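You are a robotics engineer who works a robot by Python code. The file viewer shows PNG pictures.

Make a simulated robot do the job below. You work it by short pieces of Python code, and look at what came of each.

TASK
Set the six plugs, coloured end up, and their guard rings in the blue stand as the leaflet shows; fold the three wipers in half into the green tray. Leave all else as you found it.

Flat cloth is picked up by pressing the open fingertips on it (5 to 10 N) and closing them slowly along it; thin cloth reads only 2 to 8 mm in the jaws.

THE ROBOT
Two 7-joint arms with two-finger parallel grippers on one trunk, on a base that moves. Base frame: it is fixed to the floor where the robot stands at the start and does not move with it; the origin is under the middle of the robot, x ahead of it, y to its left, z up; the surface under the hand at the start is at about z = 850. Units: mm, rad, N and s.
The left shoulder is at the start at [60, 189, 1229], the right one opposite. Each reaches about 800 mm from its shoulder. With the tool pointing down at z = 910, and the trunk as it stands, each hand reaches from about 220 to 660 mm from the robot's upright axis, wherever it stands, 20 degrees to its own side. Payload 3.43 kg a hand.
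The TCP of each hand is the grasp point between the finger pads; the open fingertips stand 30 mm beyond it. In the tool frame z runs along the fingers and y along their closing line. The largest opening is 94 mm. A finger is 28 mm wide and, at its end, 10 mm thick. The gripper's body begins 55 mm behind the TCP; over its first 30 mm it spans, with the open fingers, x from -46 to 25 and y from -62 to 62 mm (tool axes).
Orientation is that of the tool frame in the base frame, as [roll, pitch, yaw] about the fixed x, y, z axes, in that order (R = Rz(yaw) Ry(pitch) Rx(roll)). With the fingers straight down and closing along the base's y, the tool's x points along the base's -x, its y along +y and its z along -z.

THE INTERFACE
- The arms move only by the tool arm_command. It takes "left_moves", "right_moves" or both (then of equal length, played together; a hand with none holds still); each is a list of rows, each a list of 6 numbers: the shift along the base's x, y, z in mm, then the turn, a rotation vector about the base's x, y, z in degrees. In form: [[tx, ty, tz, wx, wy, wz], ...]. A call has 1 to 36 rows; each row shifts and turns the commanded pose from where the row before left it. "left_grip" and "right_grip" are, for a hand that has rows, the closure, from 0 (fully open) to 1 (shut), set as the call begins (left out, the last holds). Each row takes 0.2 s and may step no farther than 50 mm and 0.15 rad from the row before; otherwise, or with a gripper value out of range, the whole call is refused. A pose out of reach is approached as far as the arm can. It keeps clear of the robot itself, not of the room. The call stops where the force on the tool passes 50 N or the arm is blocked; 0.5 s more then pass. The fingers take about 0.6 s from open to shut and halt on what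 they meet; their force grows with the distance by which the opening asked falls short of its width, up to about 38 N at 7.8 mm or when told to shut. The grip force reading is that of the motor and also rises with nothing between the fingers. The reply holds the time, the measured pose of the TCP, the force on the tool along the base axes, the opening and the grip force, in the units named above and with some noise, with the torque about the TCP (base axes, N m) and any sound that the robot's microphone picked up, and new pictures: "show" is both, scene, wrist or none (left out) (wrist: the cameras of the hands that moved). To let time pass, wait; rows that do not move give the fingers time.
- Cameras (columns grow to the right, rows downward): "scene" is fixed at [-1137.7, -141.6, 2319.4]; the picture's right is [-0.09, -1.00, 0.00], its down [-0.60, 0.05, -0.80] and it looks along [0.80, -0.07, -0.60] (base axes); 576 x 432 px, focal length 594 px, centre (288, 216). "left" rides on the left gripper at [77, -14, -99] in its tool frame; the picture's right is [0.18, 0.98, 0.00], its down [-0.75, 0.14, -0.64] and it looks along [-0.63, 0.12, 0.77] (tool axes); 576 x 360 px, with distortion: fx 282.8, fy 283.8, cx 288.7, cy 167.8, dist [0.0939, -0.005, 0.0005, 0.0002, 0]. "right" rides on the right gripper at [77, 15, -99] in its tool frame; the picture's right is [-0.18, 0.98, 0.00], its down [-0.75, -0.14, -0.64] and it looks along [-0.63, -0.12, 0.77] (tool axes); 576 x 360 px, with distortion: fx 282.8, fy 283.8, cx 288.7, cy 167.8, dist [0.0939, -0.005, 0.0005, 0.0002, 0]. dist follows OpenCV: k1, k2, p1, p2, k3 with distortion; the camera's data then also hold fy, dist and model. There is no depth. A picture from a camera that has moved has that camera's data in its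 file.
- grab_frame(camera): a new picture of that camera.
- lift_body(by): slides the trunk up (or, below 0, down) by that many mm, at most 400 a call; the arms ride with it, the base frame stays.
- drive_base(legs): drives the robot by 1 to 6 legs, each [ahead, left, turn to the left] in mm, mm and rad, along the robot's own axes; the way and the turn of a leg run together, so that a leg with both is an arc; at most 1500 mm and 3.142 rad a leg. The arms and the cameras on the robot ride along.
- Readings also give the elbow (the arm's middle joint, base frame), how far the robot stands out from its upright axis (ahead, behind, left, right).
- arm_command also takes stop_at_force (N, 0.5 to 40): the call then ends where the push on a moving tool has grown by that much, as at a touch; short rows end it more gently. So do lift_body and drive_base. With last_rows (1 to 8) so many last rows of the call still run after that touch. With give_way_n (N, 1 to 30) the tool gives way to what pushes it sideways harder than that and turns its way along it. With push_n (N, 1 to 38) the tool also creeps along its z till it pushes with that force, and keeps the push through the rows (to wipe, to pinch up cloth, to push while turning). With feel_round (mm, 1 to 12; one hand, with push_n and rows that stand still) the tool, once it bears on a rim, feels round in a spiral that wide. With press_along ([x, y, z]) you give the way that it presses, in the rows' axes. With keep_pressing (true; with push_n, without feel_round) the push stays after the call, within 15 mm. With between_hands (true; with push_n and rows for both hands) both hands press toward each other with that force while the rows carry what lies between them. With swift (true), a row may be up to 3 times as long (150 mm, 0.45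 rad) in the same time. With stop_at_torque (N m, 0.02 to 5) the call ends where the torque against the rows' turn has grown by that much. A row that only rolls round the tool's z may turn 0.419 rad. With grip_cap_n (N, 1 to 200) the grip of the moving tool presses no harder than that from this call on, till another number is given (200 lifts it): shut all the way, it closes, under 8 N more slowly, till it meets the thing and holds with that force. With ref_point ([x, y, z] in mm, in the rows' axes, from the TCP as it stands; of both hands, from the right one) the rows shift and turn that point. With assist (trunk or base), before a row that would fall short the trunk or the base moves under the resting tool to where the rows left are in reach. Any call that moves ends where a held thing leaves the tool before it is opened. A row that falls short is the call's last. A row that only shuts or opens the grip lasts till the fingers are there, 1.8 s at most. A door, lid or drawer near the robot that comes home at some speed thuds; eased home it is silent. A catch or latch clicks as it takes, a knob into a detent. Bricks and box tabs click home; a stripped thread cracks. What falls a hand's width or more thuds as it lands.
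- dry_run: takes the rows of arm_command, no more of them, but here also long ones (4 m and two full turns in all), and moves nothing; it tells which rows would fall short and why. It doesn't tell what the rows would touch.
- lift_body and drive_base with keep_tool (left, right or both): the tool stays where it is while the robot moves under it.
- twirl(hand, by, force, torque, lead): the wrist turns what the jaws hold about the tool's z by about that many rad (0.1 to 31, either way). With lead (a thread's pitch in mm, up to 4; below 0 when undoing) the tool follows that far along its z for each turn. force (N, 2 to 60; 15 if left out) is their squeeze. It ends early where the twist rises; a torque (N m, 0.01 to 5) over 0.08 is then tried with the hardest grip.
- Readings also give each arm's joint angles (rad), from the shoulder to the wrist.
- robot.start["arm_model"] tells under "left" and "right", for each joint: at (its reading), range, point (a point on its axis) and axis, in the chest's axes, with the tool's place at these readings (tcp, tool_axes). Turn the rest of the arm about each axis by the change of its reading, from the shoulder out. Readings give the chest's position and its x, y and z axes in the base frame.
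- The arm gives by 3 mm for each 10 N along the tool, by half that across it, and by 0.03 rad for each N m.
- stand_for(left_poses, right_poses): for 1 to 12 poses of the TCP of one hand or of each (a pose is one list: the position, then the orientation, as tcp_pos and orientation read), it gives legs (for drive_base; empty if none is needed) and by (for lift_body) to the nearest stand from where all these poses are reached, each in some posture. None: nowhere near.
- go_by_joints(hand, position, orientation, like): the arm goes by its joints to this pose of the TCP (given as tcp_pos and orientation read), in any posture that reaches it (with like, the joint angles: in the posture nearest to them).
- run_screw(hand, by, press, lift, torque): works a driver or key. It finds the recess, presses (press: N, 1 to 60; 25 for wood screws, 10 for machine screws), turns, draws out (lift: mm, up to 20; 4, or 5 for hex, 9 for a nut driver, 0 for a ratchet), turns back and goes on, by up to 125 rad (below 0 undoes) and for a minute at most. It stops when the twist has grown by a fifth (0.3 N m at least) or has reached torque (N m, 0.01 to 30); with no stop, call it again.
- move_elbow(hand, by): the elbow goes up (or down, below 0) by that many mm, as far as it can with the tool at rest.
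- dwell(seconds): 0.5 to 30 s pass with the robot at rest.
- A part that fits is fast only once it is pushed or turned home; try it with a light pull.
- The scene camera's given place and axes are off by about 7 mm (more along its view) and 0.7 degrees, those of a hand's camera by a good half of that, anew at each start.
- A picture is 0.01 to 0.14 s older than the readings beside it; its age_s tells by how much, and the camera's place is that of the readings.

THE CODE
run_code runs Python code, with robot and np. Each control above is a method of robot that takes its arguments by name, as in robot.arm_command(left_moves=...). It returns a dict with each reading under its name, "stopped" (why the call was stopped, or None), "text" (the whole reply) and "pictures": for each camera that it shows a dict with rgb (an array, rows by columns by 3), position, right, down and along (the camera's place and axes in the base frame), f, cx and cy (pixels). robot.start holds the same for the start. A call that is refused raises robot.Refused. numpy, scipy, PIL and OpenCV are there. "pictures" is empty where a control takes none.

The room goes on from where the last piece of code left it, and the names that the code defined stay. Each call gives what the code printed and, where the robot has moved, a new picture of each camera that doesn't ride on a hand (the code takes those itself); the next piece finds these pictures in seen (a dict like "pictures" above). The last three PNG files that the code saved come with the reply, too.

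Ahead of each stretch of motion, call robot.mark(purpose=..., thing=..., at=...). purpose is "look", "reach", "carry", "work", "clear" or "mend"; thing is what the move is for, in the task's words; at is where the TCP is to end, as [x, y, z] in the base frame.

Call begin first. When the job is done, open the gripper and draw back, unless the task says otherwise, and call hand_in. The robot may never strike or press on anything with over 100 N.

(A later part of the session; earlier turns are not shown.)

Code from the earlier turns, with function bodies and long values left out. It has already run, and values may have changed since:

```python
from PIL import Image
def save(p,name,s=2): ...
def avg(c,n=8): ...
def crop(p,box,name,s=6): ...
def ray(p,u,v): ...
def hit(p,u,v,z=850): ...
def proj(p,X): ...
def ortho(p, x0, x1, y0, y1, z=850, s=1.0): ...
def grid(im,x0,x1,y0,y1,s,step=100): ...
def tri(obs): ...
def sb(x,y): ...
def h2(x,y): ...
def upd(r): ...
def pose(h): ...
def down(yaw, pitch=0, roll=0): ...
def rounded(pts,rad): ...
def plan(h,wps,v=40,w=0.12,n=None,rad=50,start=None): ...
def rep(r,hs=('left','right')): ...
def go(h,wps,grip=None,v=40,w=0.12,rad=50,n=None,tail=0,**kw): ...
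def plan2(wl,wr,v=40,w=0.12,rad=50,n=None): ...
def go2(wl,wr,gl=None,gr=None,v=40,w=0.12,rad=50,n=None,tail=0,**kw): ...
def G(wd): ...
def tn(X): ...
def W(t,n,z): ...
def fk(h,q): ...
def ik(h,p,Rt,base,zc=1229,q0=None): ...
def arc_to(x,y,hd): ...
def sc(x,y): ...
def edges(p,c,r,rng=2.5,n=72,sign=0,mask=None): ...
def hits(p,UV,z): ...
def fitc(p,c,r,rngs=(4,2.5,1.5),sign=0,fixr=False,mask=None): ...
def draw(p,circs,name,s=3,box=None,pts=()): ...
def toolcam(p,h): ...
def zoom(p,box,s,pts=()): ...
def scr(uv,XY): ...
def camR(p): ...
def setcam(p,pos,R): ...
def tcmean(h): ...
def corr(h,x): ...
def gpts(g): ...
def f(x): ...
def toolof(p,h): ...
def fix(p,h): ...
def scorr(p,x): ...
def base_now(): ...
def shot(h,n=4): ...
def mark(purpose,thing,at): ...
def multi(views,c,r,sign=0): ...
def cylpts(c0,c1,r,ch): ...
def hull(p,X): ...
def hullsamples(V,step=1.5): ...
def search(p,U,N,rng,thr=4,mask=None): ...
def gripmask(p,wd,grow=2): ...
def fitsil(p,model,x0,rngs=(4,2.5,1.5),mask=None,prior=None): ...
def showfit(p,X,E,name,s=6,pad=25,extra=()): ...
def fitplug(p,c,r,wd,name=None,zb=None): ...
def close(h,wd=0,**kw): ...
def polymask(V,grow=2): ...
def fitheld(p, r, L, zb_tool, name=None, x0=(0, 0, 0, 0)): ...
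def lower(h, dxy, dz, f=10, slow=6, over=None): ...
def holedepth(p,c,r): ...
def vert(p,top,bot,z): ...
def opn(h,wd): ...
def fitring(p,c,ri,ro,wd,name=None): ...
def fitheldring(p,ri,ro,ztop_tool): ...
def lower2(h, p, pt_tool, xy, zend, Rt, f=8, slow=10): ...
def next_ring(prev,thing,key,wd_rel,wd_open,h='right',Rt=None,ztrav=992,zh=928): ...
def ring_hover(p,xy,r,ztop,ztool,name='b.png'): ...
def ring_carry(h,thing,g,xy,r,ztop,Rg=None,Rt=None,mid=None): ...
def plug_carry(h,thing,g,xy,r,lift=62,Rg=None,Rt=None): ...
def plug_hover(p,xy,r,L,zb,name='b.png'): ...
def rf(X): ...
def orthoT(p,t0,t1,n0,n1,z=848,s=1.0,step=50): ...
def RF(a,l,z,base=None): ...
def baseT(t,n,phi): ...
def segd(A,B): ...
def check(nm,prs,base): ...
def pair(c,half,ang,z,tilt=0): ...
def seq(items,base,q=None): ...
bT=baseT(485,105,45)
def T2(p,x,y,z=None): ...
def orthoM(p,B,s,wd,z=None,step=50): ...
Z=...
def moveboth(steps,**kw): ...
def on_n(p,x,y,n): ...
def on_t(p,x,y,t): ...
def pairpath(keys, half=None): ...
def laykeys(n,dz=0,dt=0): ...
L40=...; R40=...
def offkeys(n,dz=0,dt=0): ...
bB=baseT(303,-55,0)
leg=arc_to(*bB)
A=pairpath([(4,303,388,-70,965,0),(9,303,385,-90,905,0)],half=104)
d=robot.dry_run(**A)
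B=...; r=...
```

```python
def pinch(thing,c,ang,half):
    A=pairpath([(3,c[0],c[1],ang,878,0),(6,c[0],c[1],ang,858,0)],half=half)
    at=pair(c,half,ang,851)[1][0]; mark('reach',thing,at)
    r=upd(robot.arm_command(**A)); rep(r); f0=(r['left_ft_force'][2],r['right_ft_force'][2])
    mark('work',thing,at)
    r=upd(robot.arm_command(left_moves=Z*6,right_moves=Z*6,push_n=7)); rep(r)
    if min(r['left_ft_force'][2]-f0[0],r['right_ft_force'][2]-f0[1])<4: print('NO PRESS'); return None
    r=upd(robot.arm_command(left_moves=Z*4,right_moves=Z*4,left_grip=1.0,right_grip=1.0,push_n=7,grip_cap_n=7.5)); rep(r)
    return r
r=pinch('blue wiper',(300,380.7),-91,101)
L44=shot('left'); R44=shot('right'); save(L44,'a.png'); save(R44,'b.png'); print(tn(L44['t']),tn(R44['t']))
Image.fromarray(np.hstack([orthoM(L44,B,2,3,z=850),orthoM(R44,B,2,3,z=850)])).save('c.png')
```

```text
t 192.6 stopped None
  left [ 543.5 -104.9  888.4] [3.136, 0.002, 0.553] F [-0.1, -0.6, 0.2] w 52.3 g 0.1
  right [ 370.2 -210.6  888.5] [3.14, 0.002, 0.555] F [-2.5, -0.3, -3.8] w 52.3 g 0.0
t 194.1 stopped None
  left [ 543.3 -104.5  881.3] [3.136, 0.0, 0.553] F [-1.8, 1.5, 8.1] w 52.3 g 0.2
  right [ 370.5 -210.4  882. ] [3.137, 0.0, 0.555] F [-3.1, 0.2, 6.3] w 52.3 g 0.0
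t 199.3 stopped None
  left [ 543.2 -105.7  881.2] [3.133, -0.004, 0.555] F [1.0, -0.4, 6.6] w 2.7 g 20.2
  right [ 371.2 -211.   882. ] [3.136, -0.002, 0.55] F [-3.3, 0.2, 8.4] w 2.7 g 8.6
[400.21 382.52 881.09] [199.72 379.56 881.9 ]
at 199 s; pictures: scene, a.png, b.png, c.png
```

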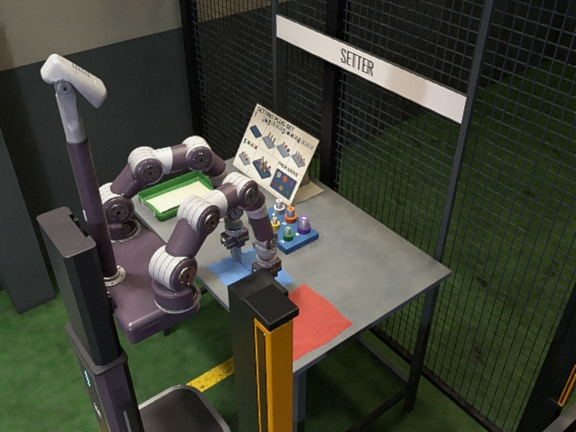

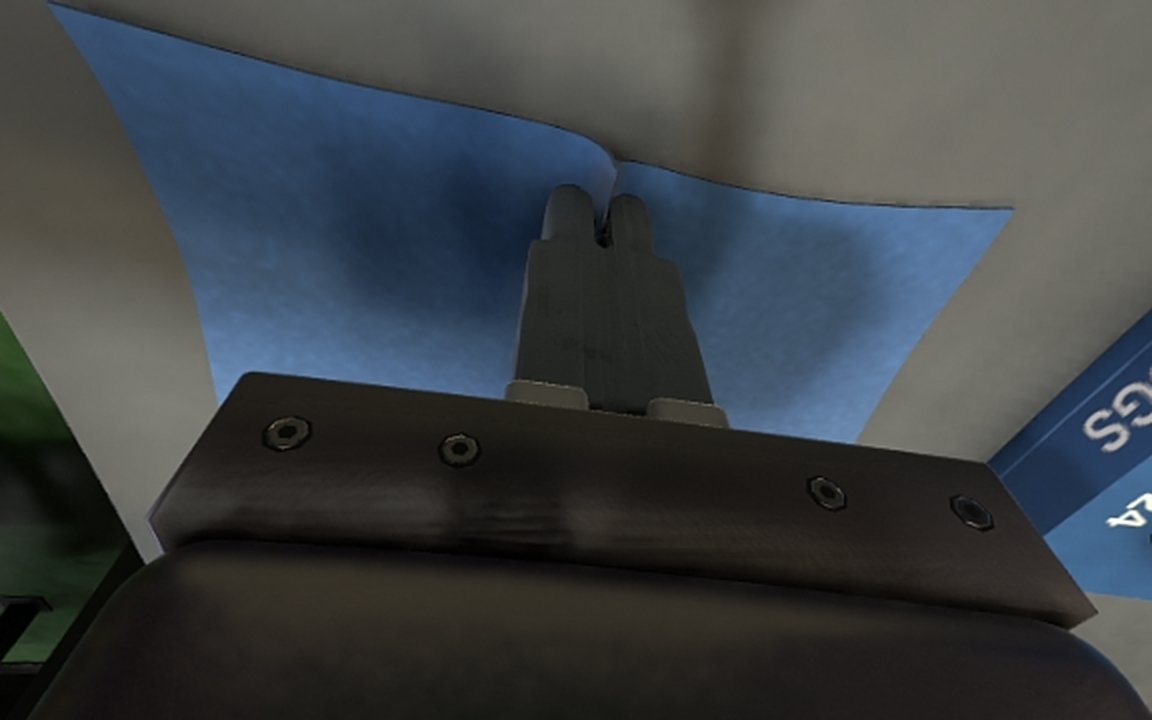

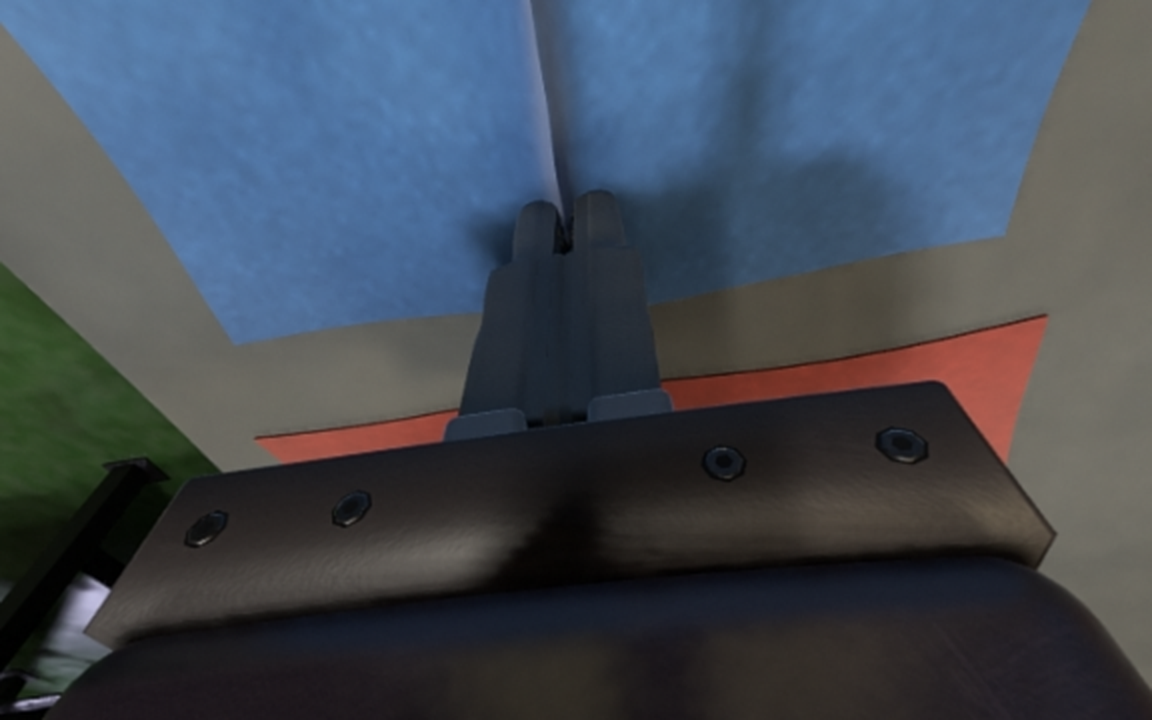

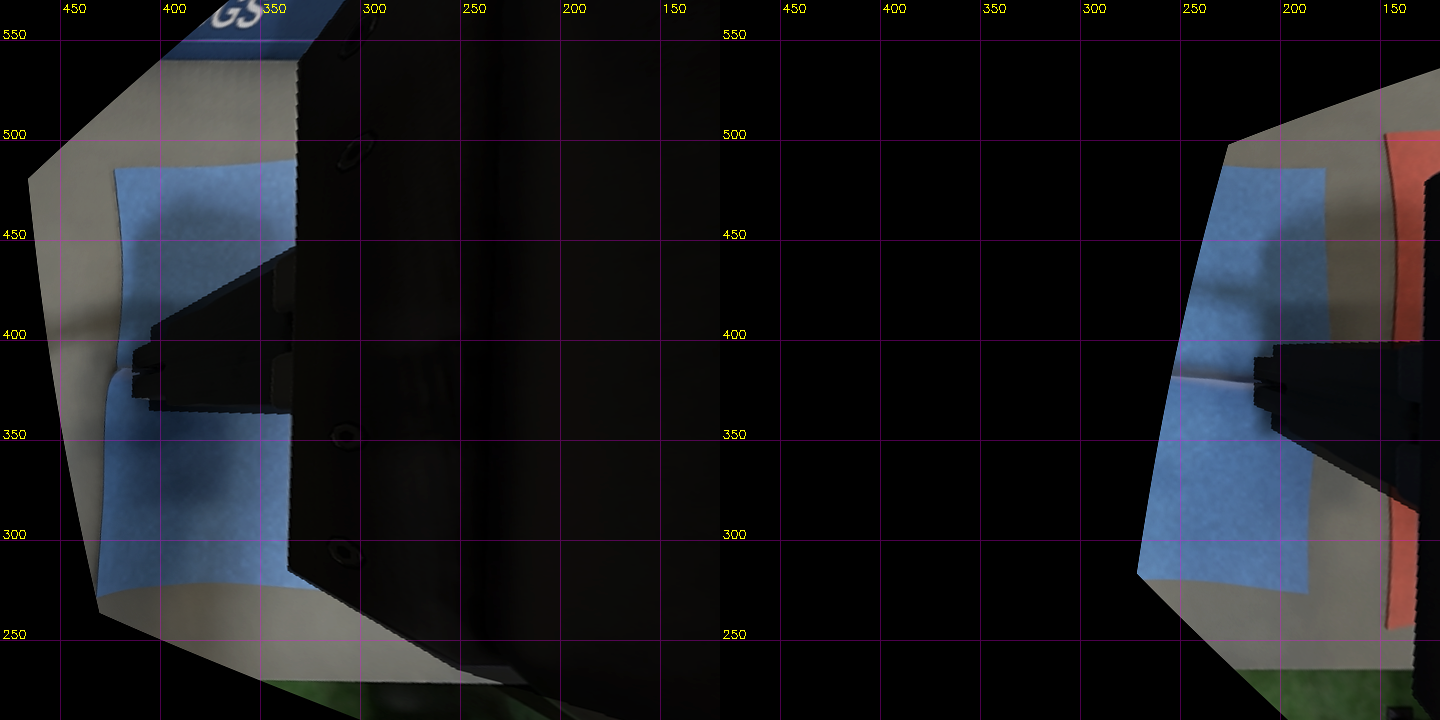

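```python
def sweep(leg,pts):
    b=np.array(base_now()); c,s=np.cos(b[2]),np.sin(b[2])
    loc=[np.array([[c,s],[-s,c]])@(p[:2]-b[:2]) for p in pts]; out=[]
    for f in np.linspace(0.001,1,8):
        th=leg[2]*f; V=np.array([[np.sin(th),-(1-np.cos(th))],[1-np.cos(th),np.sin(th)]])/th
        o=b[:2]+np.array([[c,-s],[s,c]])@(V@(np.array(leg[:2])*f)); bb=(o[0],o[1],b[2]+th)
        out.append([tn(np.r_[o,0])[:2]]+[tn(RF(l[0],l[1],0,bb))[:2] for l in loc])
    return np.array(out).round().reshape(8,-1)
leg=arc_to(*bT); sw=sweep(leg,[W(430,382,0),W(172,379,0)]); print(sw)
mark('work','blue wiper',R44['t']+[0,0,168])
prof=np.array([4,8,13,17,20,21,21,20,18,14,9,5.])
r=moveboth([[0,0,d,0,0,0] for d in prof],grip_cap_n=30)
L45=shot('left',1); save(L45,'a.png')
if sw[:,[3,5]].max()<545 and min(r['left_gripper_width'],r['right_gripper_width'])>1.5:
    mark('carry','blue wiper',W(840,522,895))
    r=upd(robot.drive_base(legs=[leg])); rep(r); print(r['robot x, y, heading'],bT)
    L46=shot('left',1); R46=shot('right',1); save(L46,'b.png'); save(R46,'c.png'); print(tn(L46['t']),tn(R46['t']))
```

```text
[[305. -57. 430. 382. 172. 379.]
 [322. -25. 496. 396. 239. 423.]
 [342.   3. 563. 403. 311. 458.]
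 [366.  30. 630. 402. 385. 485.]
 [392.  54. 696. 394. 463. 504.]
 [421.  74. 761. 378. 542. 514.]
 [452.  91. 824. 355. 621. 515.]
 [485. 105. 884. 326. 700. 506.]]
t 202.2 stopped None
  left [ 543.6 -105.  1048.9] [3.135, -0.002, 0.555] F [-1.3, -1.5, -0.2] w 2.3 g 37.9
  right [ 370.5 -211.1 1047.7] [-3.14, -0.005, 0.55] F [-1.7, 0.2, -4.0] w 2.3 g 38.0
t 205.2 stopped None
  left [ 911.7  171.6 1048.5] [3.135, -0.002, 1.335] F [0.2, -0.7, -0.2] w 2.3 g 38.2
  right [ 863.2  -24.4 1047.3] [-3.138, -0.005, 1.33] F [-1.4, -1.6, -3.8] w 2.3 g 38.5
[458.8, 168.1, -0.226] (np.float64(464.85796289362725), np.float64(173.65792332740563), np.float64(-0.21467549799530247))
[ 859.77  347.68 1048.56] [ 713.1   487.47 1047.44]
at 206 s; pictures: scene, a.png, b.png, c.png
```

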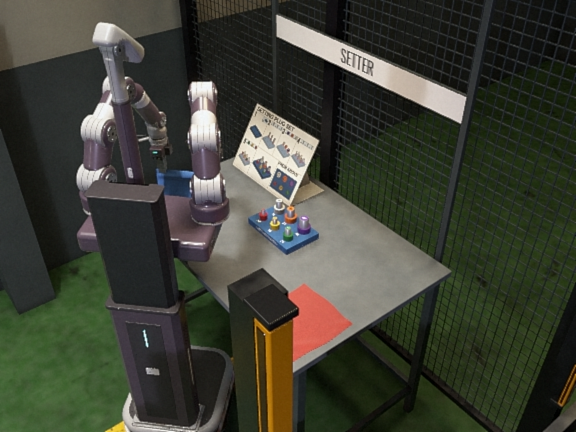

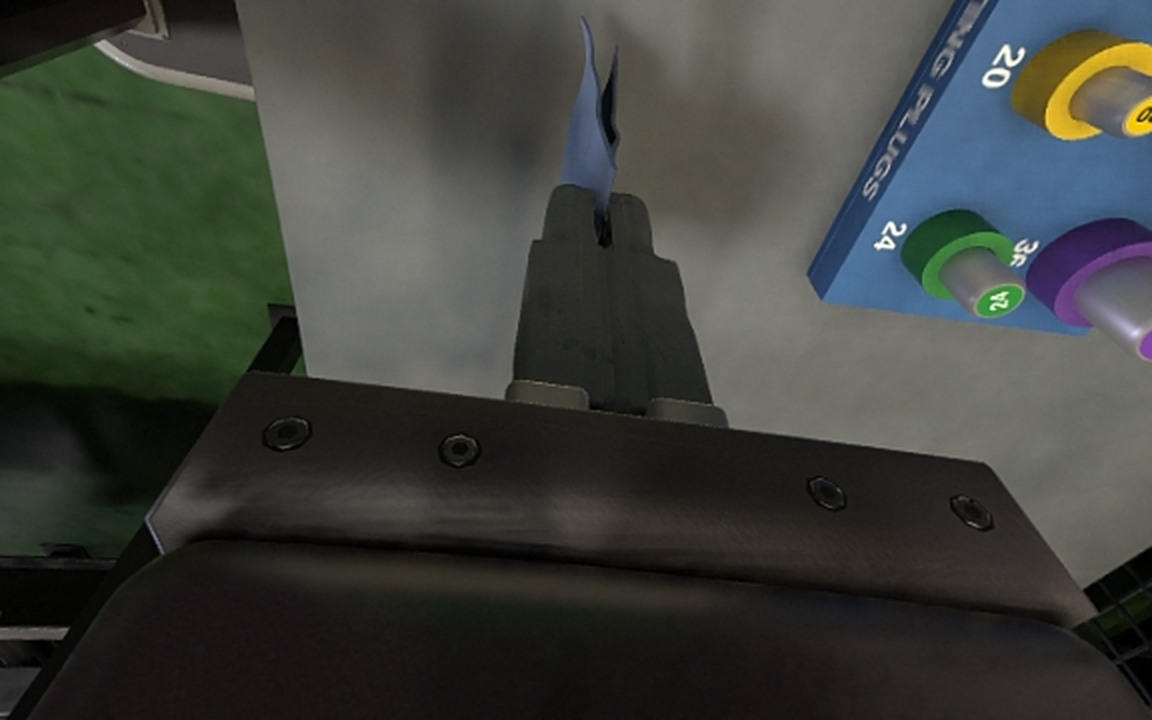

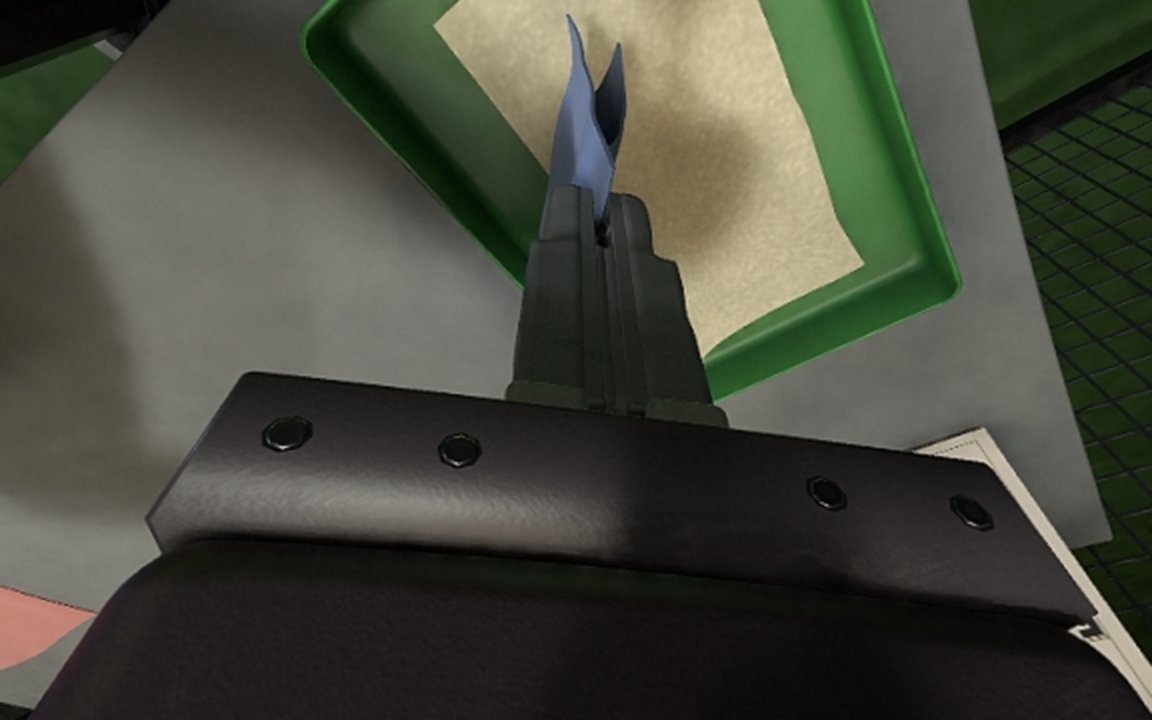

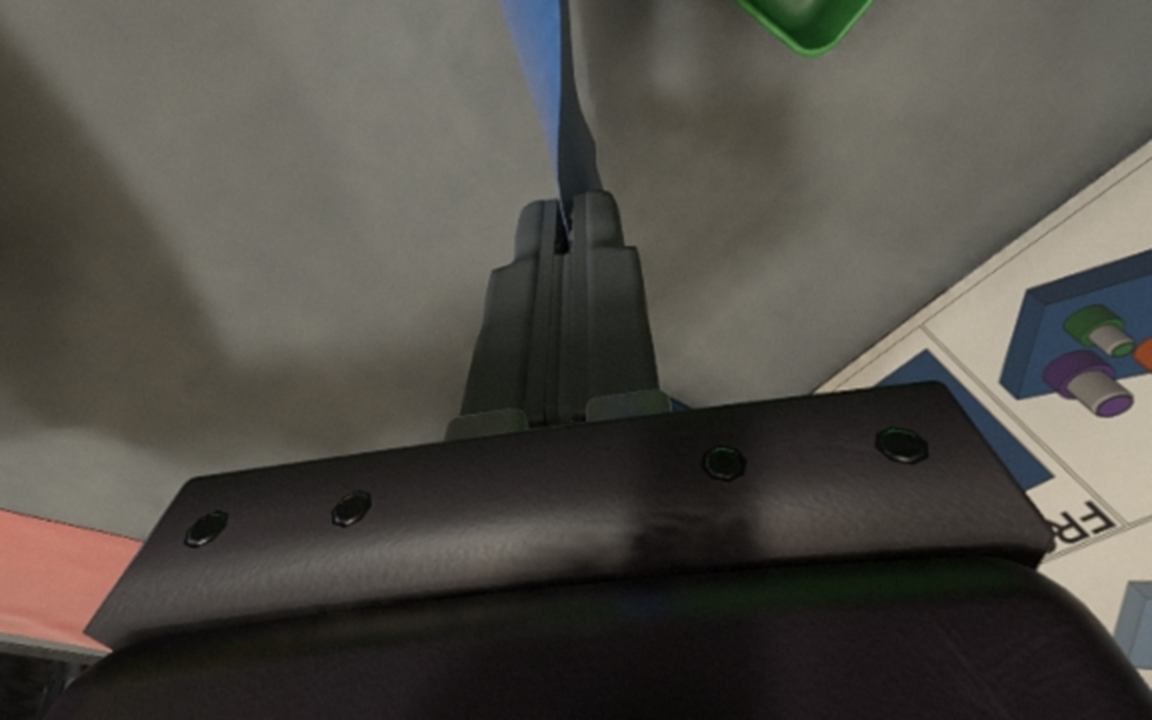

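```python
print(T2(L46,433,24,854),T2(L46,864,264,854))
def laykeys2(n,dz,dt): return [(6,895+dt,n,-9,1010,9)]+[(k[0]+3,)+k[1:] for k in laykeys(n,dz,dt)]
A=pairpath(laykeys2(421.5,4,-2)); print(np.linalg.norm(np.array(A['right_moves'])[:,:3],axis=1).round(),np.linalg.norm(np.array(A['right_moves'])[:,3:],axis=1).round())
d=robot.dry_run(**A); print(d['text'])
if 'every row' in d['text'] and np.linalg.norm(np.array(A['right_moves'])[:,3:],axis=1).max()<8.5 and np.linalg.norm(np.array(A['right_moves'])[:,:3],axis=1).max()<49:
    mark('work','blue wiper',pair((830,421.5),101,0,872,35)[1][0])
    r=upd(robot.arm_command(**A)); rep(r); print(r['left_joint angles'],r['right_joint angles'],r['chest position'])
    L47=shot('left'); R47=shot('right'); save(L47,'a.png'); save(R47,'b.png')
    for p in(L47,R47): print(tn(p['t']+p['R'].apply([0,0,30])))
```

```text
[813.58 296.9  854.  ] [931.66 543.04 854.  ]
[33. 32. 30. 27. 23. 19. 18. 18. 16. 12.  7.  7.  9.  9. 10. 12. 13. 13.
 14. 14. 14. 12. 10. 10.  9.  8.  6.] [9. 8. 7. 6. 5. 4. 3. 3. 3. 2. 2. 1. 1. 1. 1. 1. 1. 1. 2. 2. 2. 1. 1. 1.
 1. 0. 0.]
every row is in reach
at 206 s; pictures: scene
```

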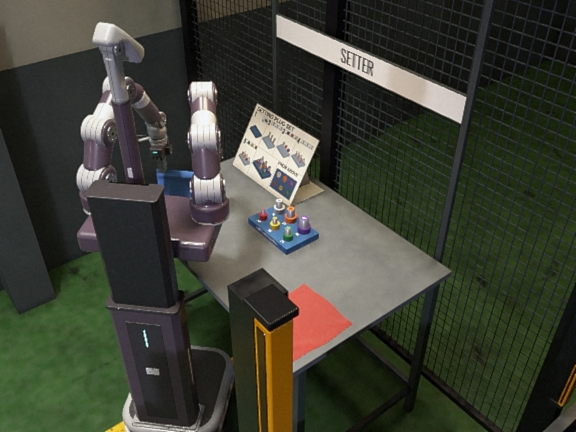

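```python
B=(680,1030,200,620)
Image.fromarray(np.hstack([orthoM(R46,B,1.6,3,z=885),orthoM(L46,B,1.6,3,z=885)])).save('c.png')
print('left sides',T2(L46,420,178,885),T2(L46,900,120,885),T2(L46,850,334,885),'right',T2(R46,770,28,885),T2(R46,850,28,885))
def laykeys2(n,dz,dt):
    (pl,Rl),(pr,Rr)=pose('left'),pose('right'); c=tn((pl+pr)/2); d=tn(pr-pl); a0=np.degrees(np.arctan2(d[0],d[1])); z0=c[2]-30
    return [(2,c[0]+20,c[1],a0*0.87,z0,1),(8,895+dt,n,a0*0.2,min(z0,1010),9)]+[(k[0]+5,)+k[1:] for k in laykeys(n,dz,dt)]
```

```text
left sides [770.05 337.76 885.  ] [965.04 448.15 885.  ] [905.9  560.51 885.  ] right [773.48 541.2  885.  ] [789.77 568.42 885.  ]
at 206 s; pictures: c.png
```

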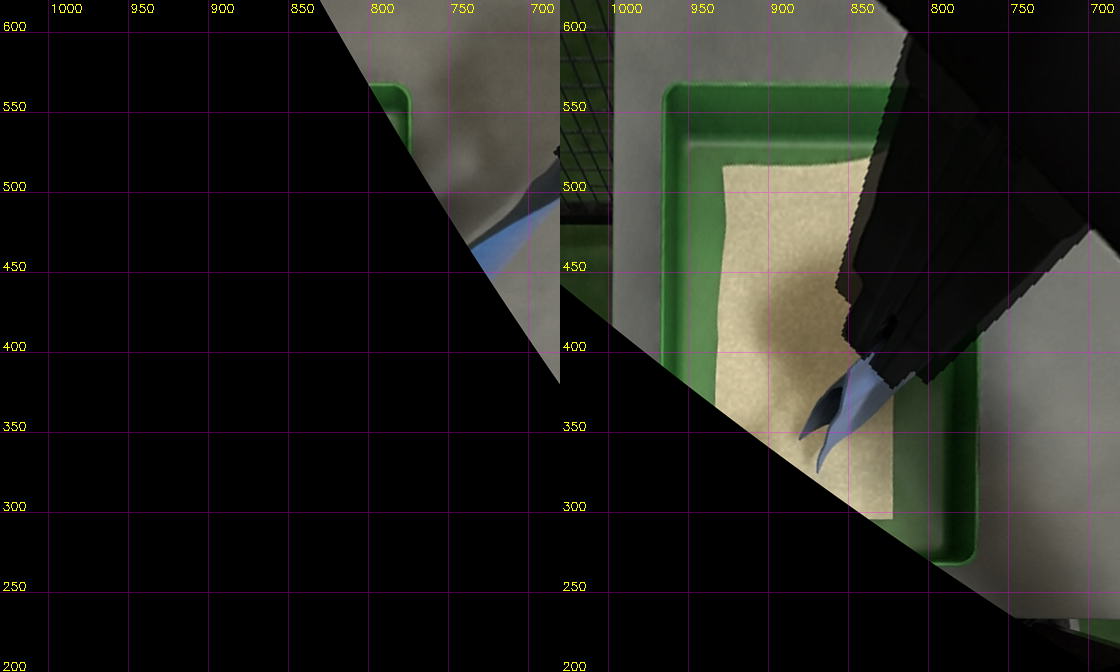

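```python
def lay(thing,n,dz,dt):
    A=pairpath(laykeys2(n,dz,dt)); M=np.vstack([A['left_moves'],A['right_moves']])
    print(np.linalg.norm(M[:,:3],axis=1).max(),np.linalg.norm(M[:,3:],axis=1).max())
    d=robot.dry_run(**A); print(d['text'])
    if 'every row' not in d['text'] or np.linalg.norm(M[:,3:],axis=1).max()>8.5 or np.linalg.norm(M[:,:3],axis=1).max()>49: return None,None
    mark('work',thing,pair((832+dt,n),101,0,868+dz,35)[1][0])
    r=upd(robot.arm_command(**A)); rep(r); print(r['left_joint angles'],r['right_joint angles'],r['chest position'])
    a,b=shot('left'),shot('right'); save(a,'a.png'); save(b,'b.png')
    for p in(a,b): print(tn(p['t']+p['R'].apply([0,0,30])))
    return a,b
L47,R47=lay('blue wiper',421,4,-3)
```

```text
24.99559148473159 6.334119787160584
every row is in reach
t 212.6 stopped None
  left [855.1 168.3 896.7] [2.529, 0.002, 2.14] F [-0.2, -0.5, -0.1] w 2.3 g 37.8
  right [964.3  -1.  896.4] [2.538, 0.0, 2.14] F [-0.9, -1.0, -2.6] w 2.3 g 37.7
[-0.653, 0.33, 1.393, 1.166, -1.339, 0.627, 1.136] [-0.136, 0.532, 1.381, 0.674, 1.424, 0.36, -0.412] [461.1, 168.8, 1226.0]
[828.14 320.28 872.26]
[827.93 521.92 871.69]
at 213 s; pictures: scene, a.png, b.png
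```

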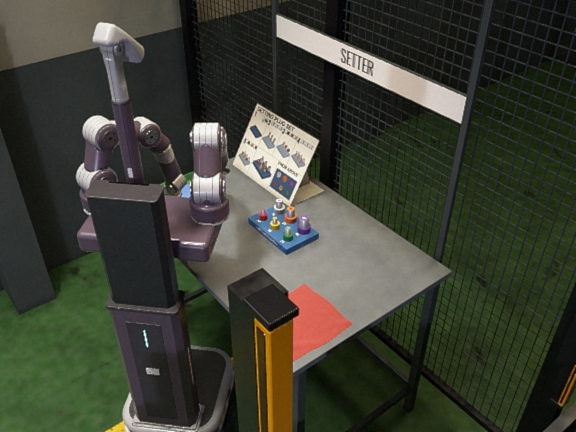

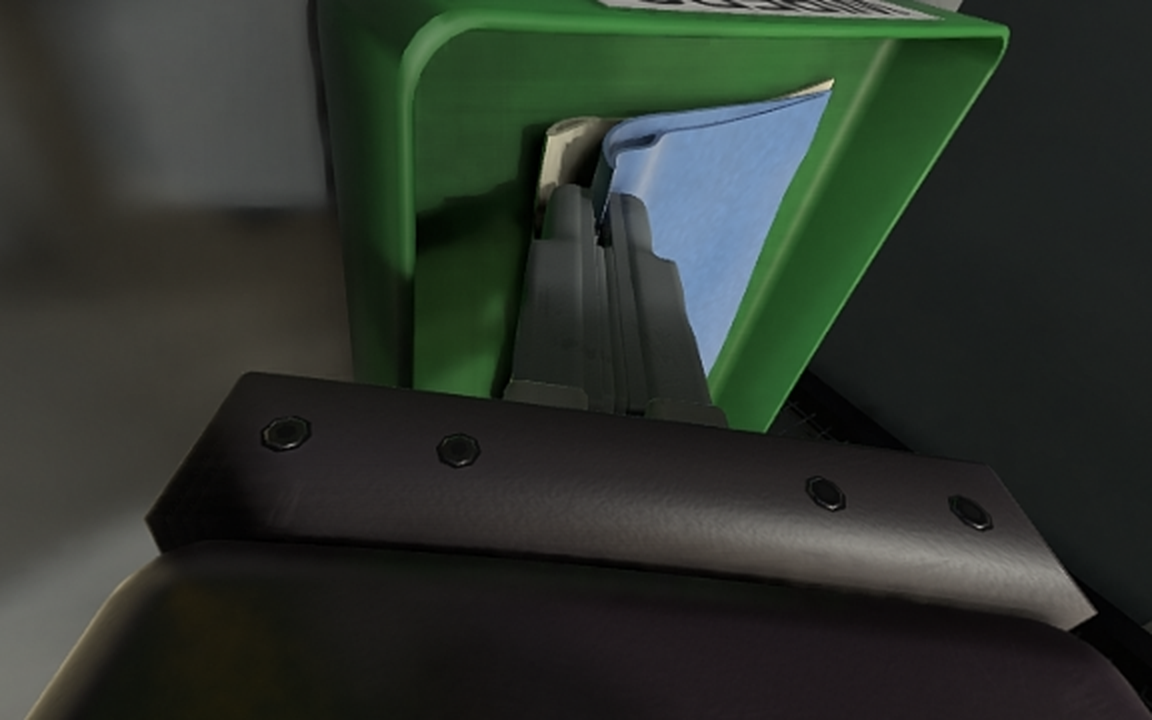

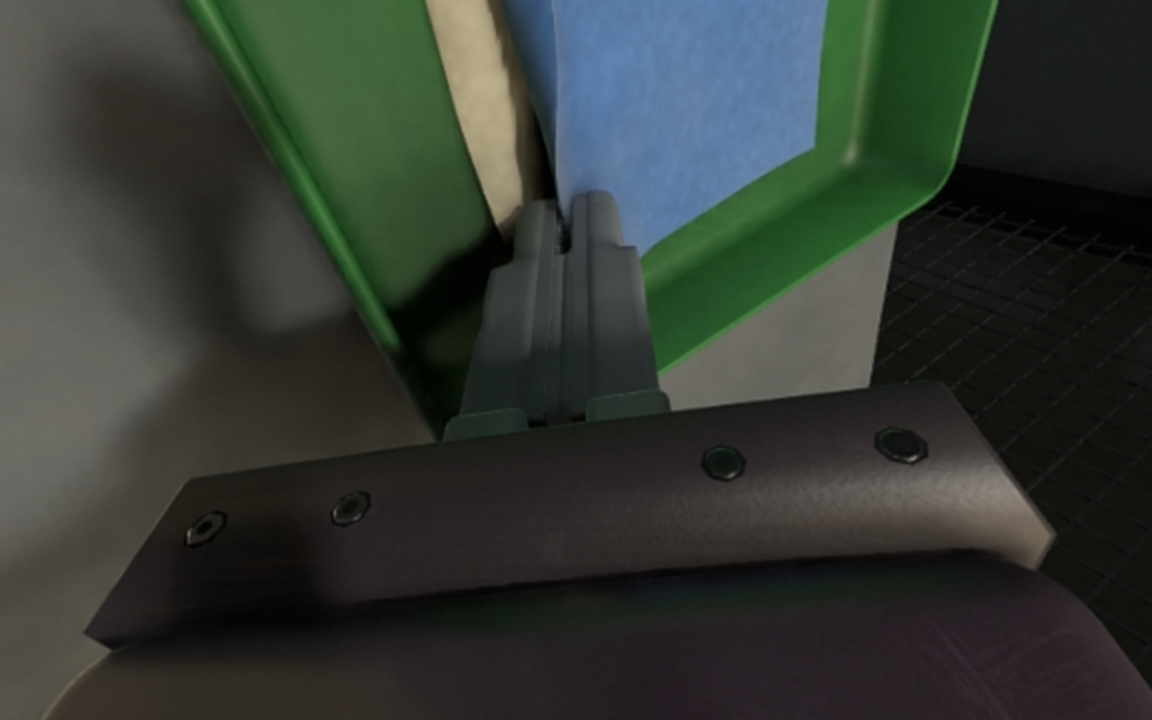

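```python
def release(thing,n,dz,dt):
    A=pairpath(offkeys(n,dz,dt)); d=robot.dry_run(**A); print(d['text'])
    if 'every row' not in d['text']: return None,None
    mark('clear',thing,W(800,522,1015))
    r=upd(robot.arm_command(**A,left_grip=G(17),right_grip=G(17))); rep(r)
    a,b=shot('left'),shot('right'); save(a,'a.png'); save(b,'b.png'); Bq=(680,1030,200,620)
    Image.fromarray(np.hstack([orthoM(b,Bq,1.6,17,z=854+dz),orthoM(a,Bq,1.6,17,z=854+dz)])).save('c.png'); return a,b
L48,R48=release('blue wiper',421,5.5,-3)
```

```text
every row is in reach
t 215.7 stopped None
  left [ 844.9  161.7 1015.3] [3.074, -0.004, 2.14] F [0.2, -0.6, 0.3] w 17.2 g 0.2
  right [ 954.    -7.9 1015.6] [3.067, -0.002, 2.143] F [-0.7, -1.0, -2.0] w 17.6 g 0.1
at 216 s; pictures: scene, a.png, b.png, c.png
```

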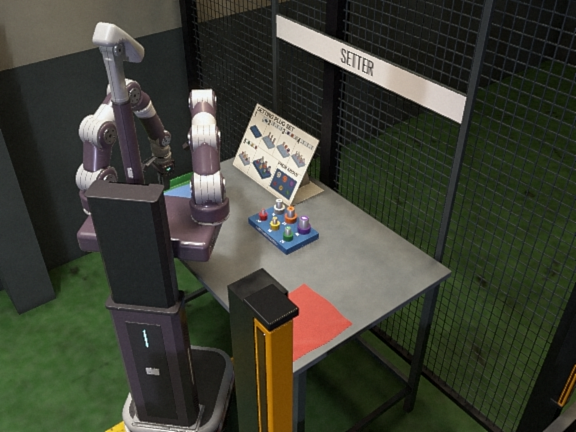

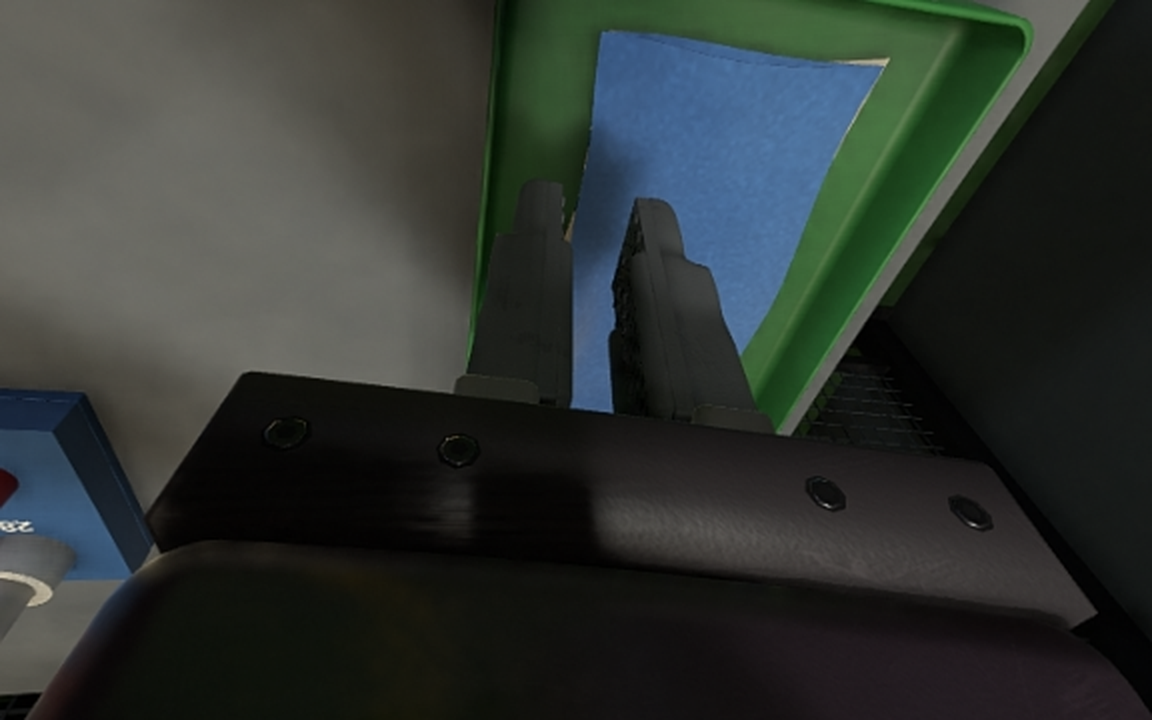

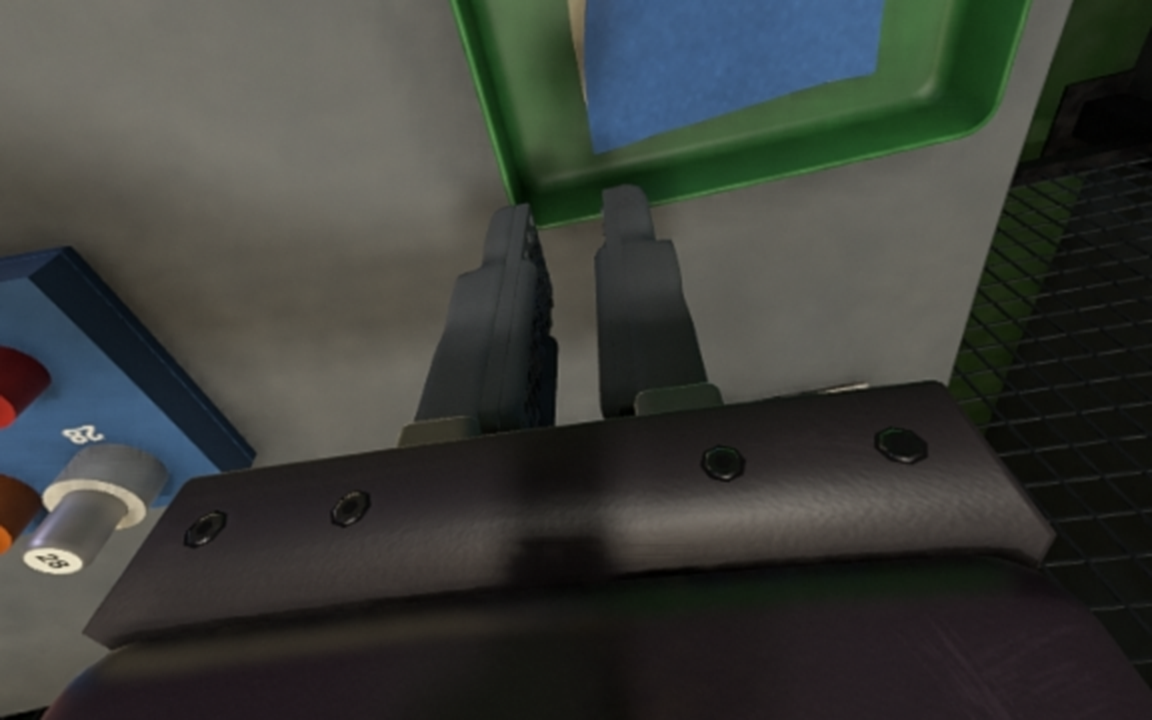

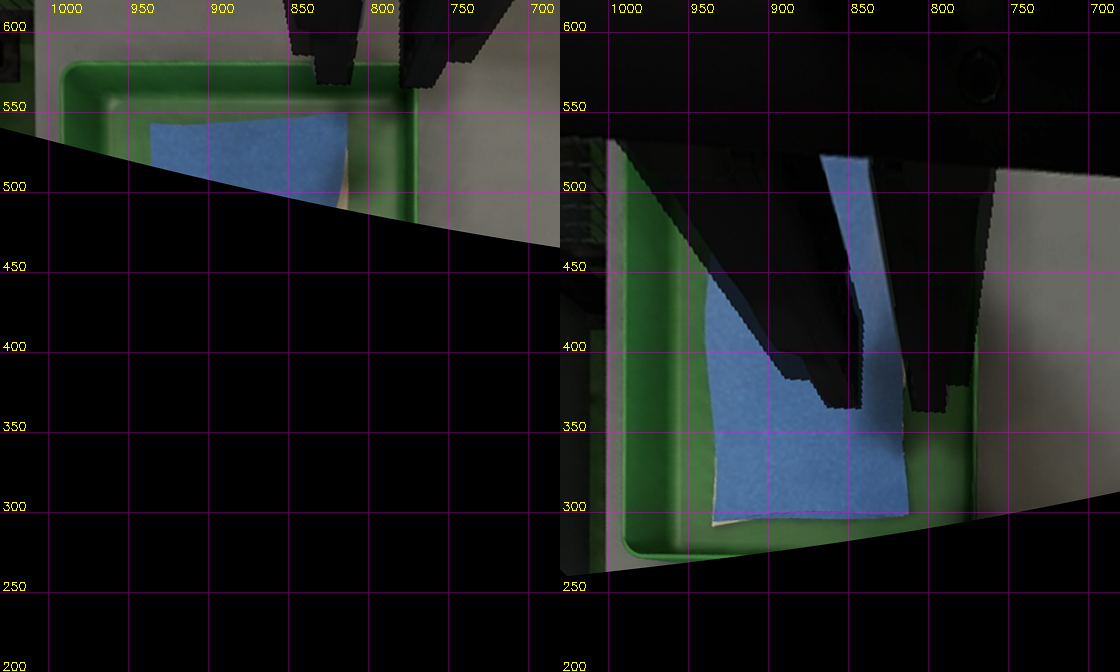

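```python
bR=baseT(134,-49,-15); leg=arc_to(*bR); print(leg); print(sweep(leg,[pose('left')[0],pose('right')[0],RF(230,-210,0),RF(-100,-95,0)]))
mark('reach','red wiper',W(-82,381,885))
r=upd(robot.drive_base(legs=[leg])); rep(r); print(r['robot x, y, heading'],bR)
L49=shot('left'); R49=shot('right')
A=pairpath([(3,19,383,-76,965,1),(8,18,380,-90,905,0)],half=101); d=robot.dry_run(**A); print(d['text'])
if 'every row' in d['text']:
    r=upd(robot.arm_command(**A,left_grip=G(52),right_grip=G(52))); rep(r)
    L50=shot('left'); R50=shot('right'); save(L50,'a.png'); save(R50,'b.png'); print(tn(L50['t']),tn(R50['t']))
    B=(-160,200,210,570)
    Image.fromarray(np.hstack([orthoM(L50,B,2,52,z=850),orthoM(R50,B,2,52,z=850)])).save('c.png')
```

```text
[-248.07647966091528, -305.76236798728314, -1.0358730491919]
[[ 476.  106.  798.  320.  798.  522.  487.  418.  339.  101.]
 [ 420.  107.  707.  366.  677.  566.  385.  417.  285.   82.]
 [ 365.  100.  610.  398.  551.  592.  284.  401.  234.   55.]
 [ 311.   85.  509.  416.  423.  598.  186.  370.  188.   21.]
 [ 260.   61.  407.  418.  295.  586.   95.  326.  148.  -20.]
 [ 212.   31.  306.  406.  170.  555.   10.  268.  114.  -66.]
 [ 170.   -6.  207.  378.   51.  506.  -65.  199.   87. -116.]
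 [ 134.  -49.  114.  337.  -59.  440. -128.  119.   68. -170.]]
t 219.1 stopped None
  left [ 290.  -219.3 1015.2] [3.072, -0.004, 1.149] F [-0.5, -0.3, 0.1] w 17.2 g 0.0
  right [ 207.3 -403.2 1015.6] [3.067, -0.002, 1.15] F [-1.3, -0.1, -1.9] w 17.6 g 0.0
[89.5, 108.6, -1.218] (np.float64(86.29066907726592), np.float64(113.62623125932579), np.float64(-1.2618730491919001))
every row is in reach
t 221.0 stopped None
  left [ 306.3 -255.9  934.5] [3.141, 0.002, 0.571] F [-0.7, -0.9, 0.2] w 52.3 g 0.0
  right [ 134.2 -365.3  934.5] [-3.142, -0.002, 0.573] F [-2.2, 0.1, -3.1] w 52.3 g 0.0
[119.82 380.78 934.32] [-83.17 381.24 934.55]
at 221 s; pictures: scene, a.png, b.png, c.png
```

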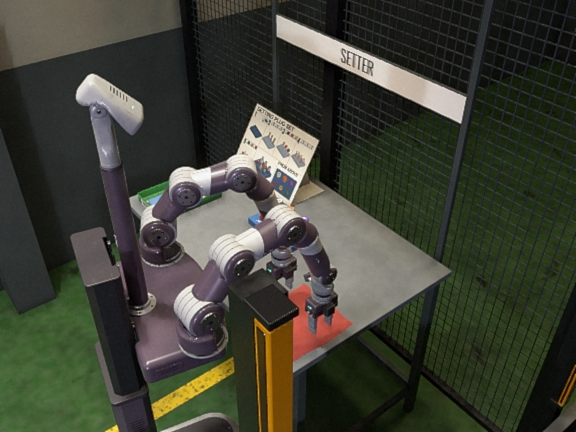

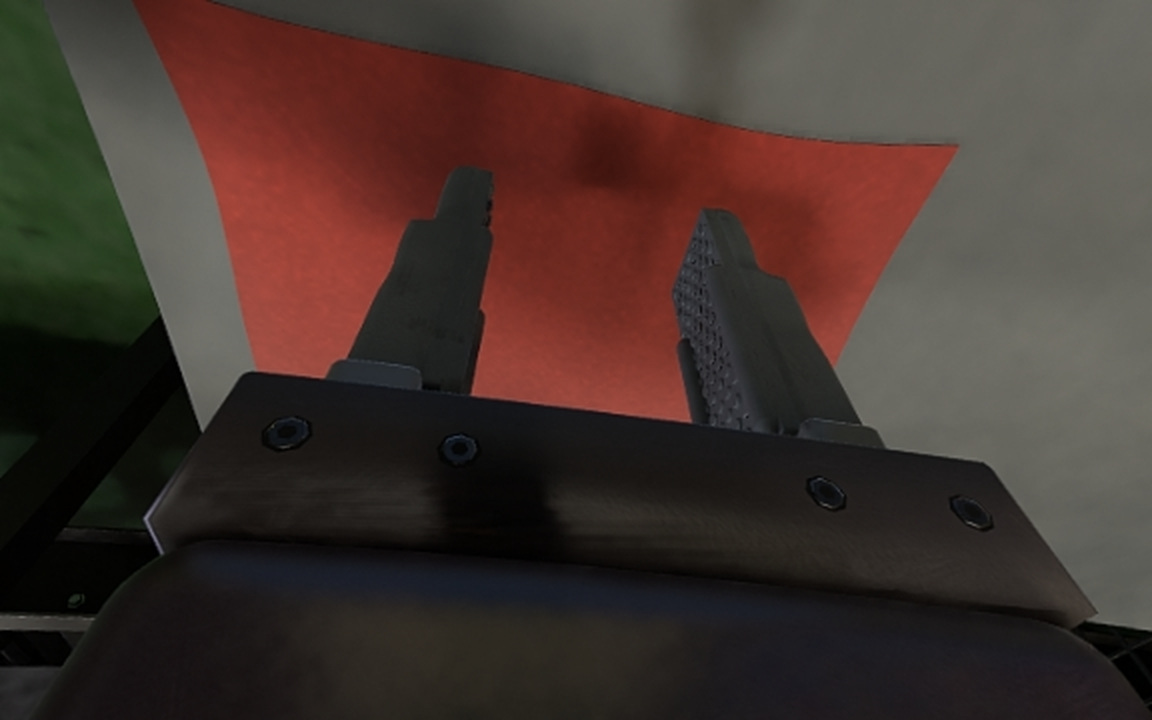

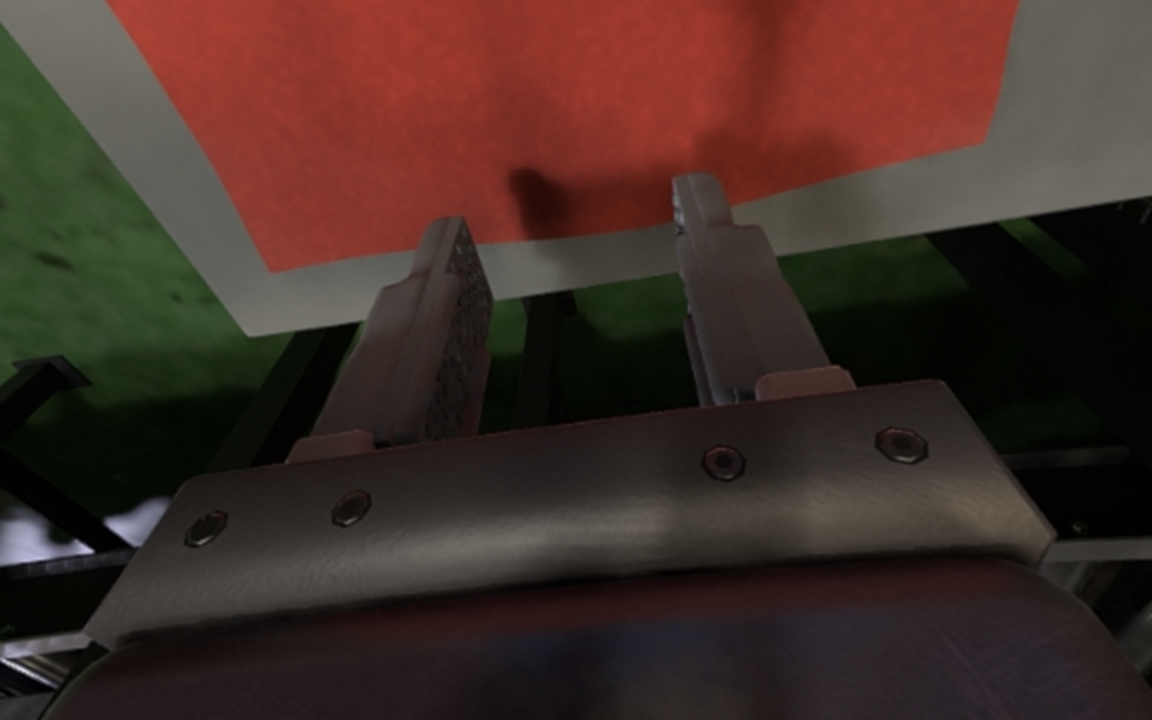

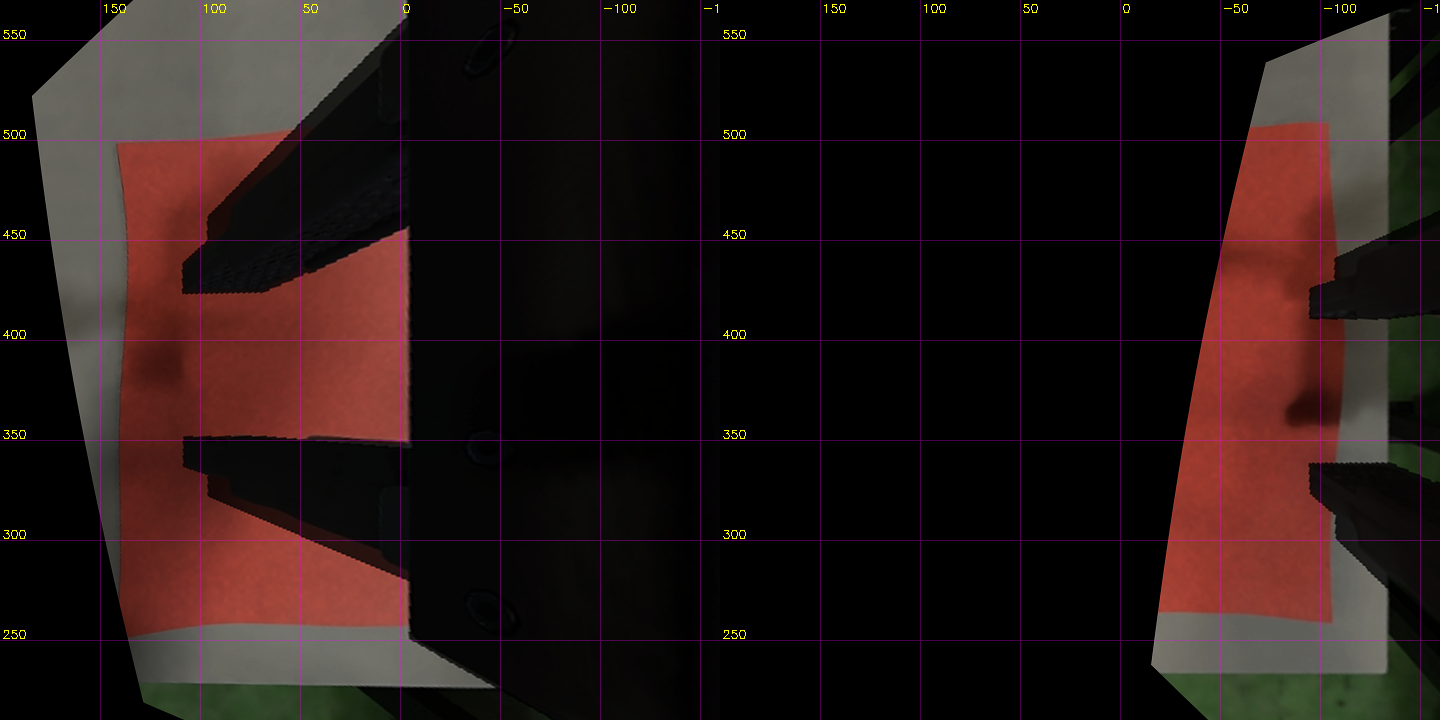

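```python
r=pinch('red wiper',(14.5,380.3),-88,101.5)
L51=shot('left'); R51=shot('right'); save(L51,'a.png'); save(R51,'b.png'); print(tn(L51['t']),tn(R51['t']))
Image.fromarray(np.hstack([orthoM(L51,B,2,3,z=850),orthoM(R51,B,2,3,z=850)])).save('c.png')
leg=arc_to(*bT); print(leg); print(sweep(leg,[W(143,376,0),W(-112,385,0)]))
```

```text
t 222.7 stopped None
  left [ 300.7 -254.4  888.5] [-3.136, 0.0, 0.606] F [-0.6, -0.2, 0.5] w 52.3 g 0.1
  right [ 132.8 -368.9  888.4] [3.138, 0.004, 0.604] F [-2.4, 0.2, -3.3] w 52.3 g 0.0
t 224.1 stopped None
  left [ 300.  -254.   881.2] [-3.142, -0.002, 0.606] F [-1.3, 2.0, 8.4] w 52.3 g 0.0
  right [ 132.8 -368.6  882. ] [3.135, 0.005, 0.604] F [-4.0, 0.4, 6.8] w 52.3 g 0.1
t 229.4 stopped None
  left [ 300.6 -254.9  881.2] [3.135, -0.004, 0.608] F [0.8, -0.7, 6.8] w 2.7 g 4.8
  right [ 133.2 -369.   882. ] [3.138, 0.005, 0.604] F [-2.2, 1.3, 6.8] w 2.7 g 8.7
[115.46 376.77 881.04] [-86.12 383.93 882.02]
[250.76873521724096, 308.3078150335756, 1.0033245020046975]
[[ 134.  -43.  144.  376. -111.  386.]
 [ 173.   -1.  242.  412.   -9.  458.]
 [ 216.   35.  344.  434.  102.  515.]
 [ 265.   64.  448.  441.  220.  556.]
 [ 317.   86.  552.  433.  343.  579.]
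 [ 372.  100.  654.  410.  468.  585.]
 [ 428.  107.  752.  373.  592.  572.]
 [ 485.  105.  843.  323.  714.  543.]]
at 229 s; pictures: scene, a.png, b.png, c.png
```

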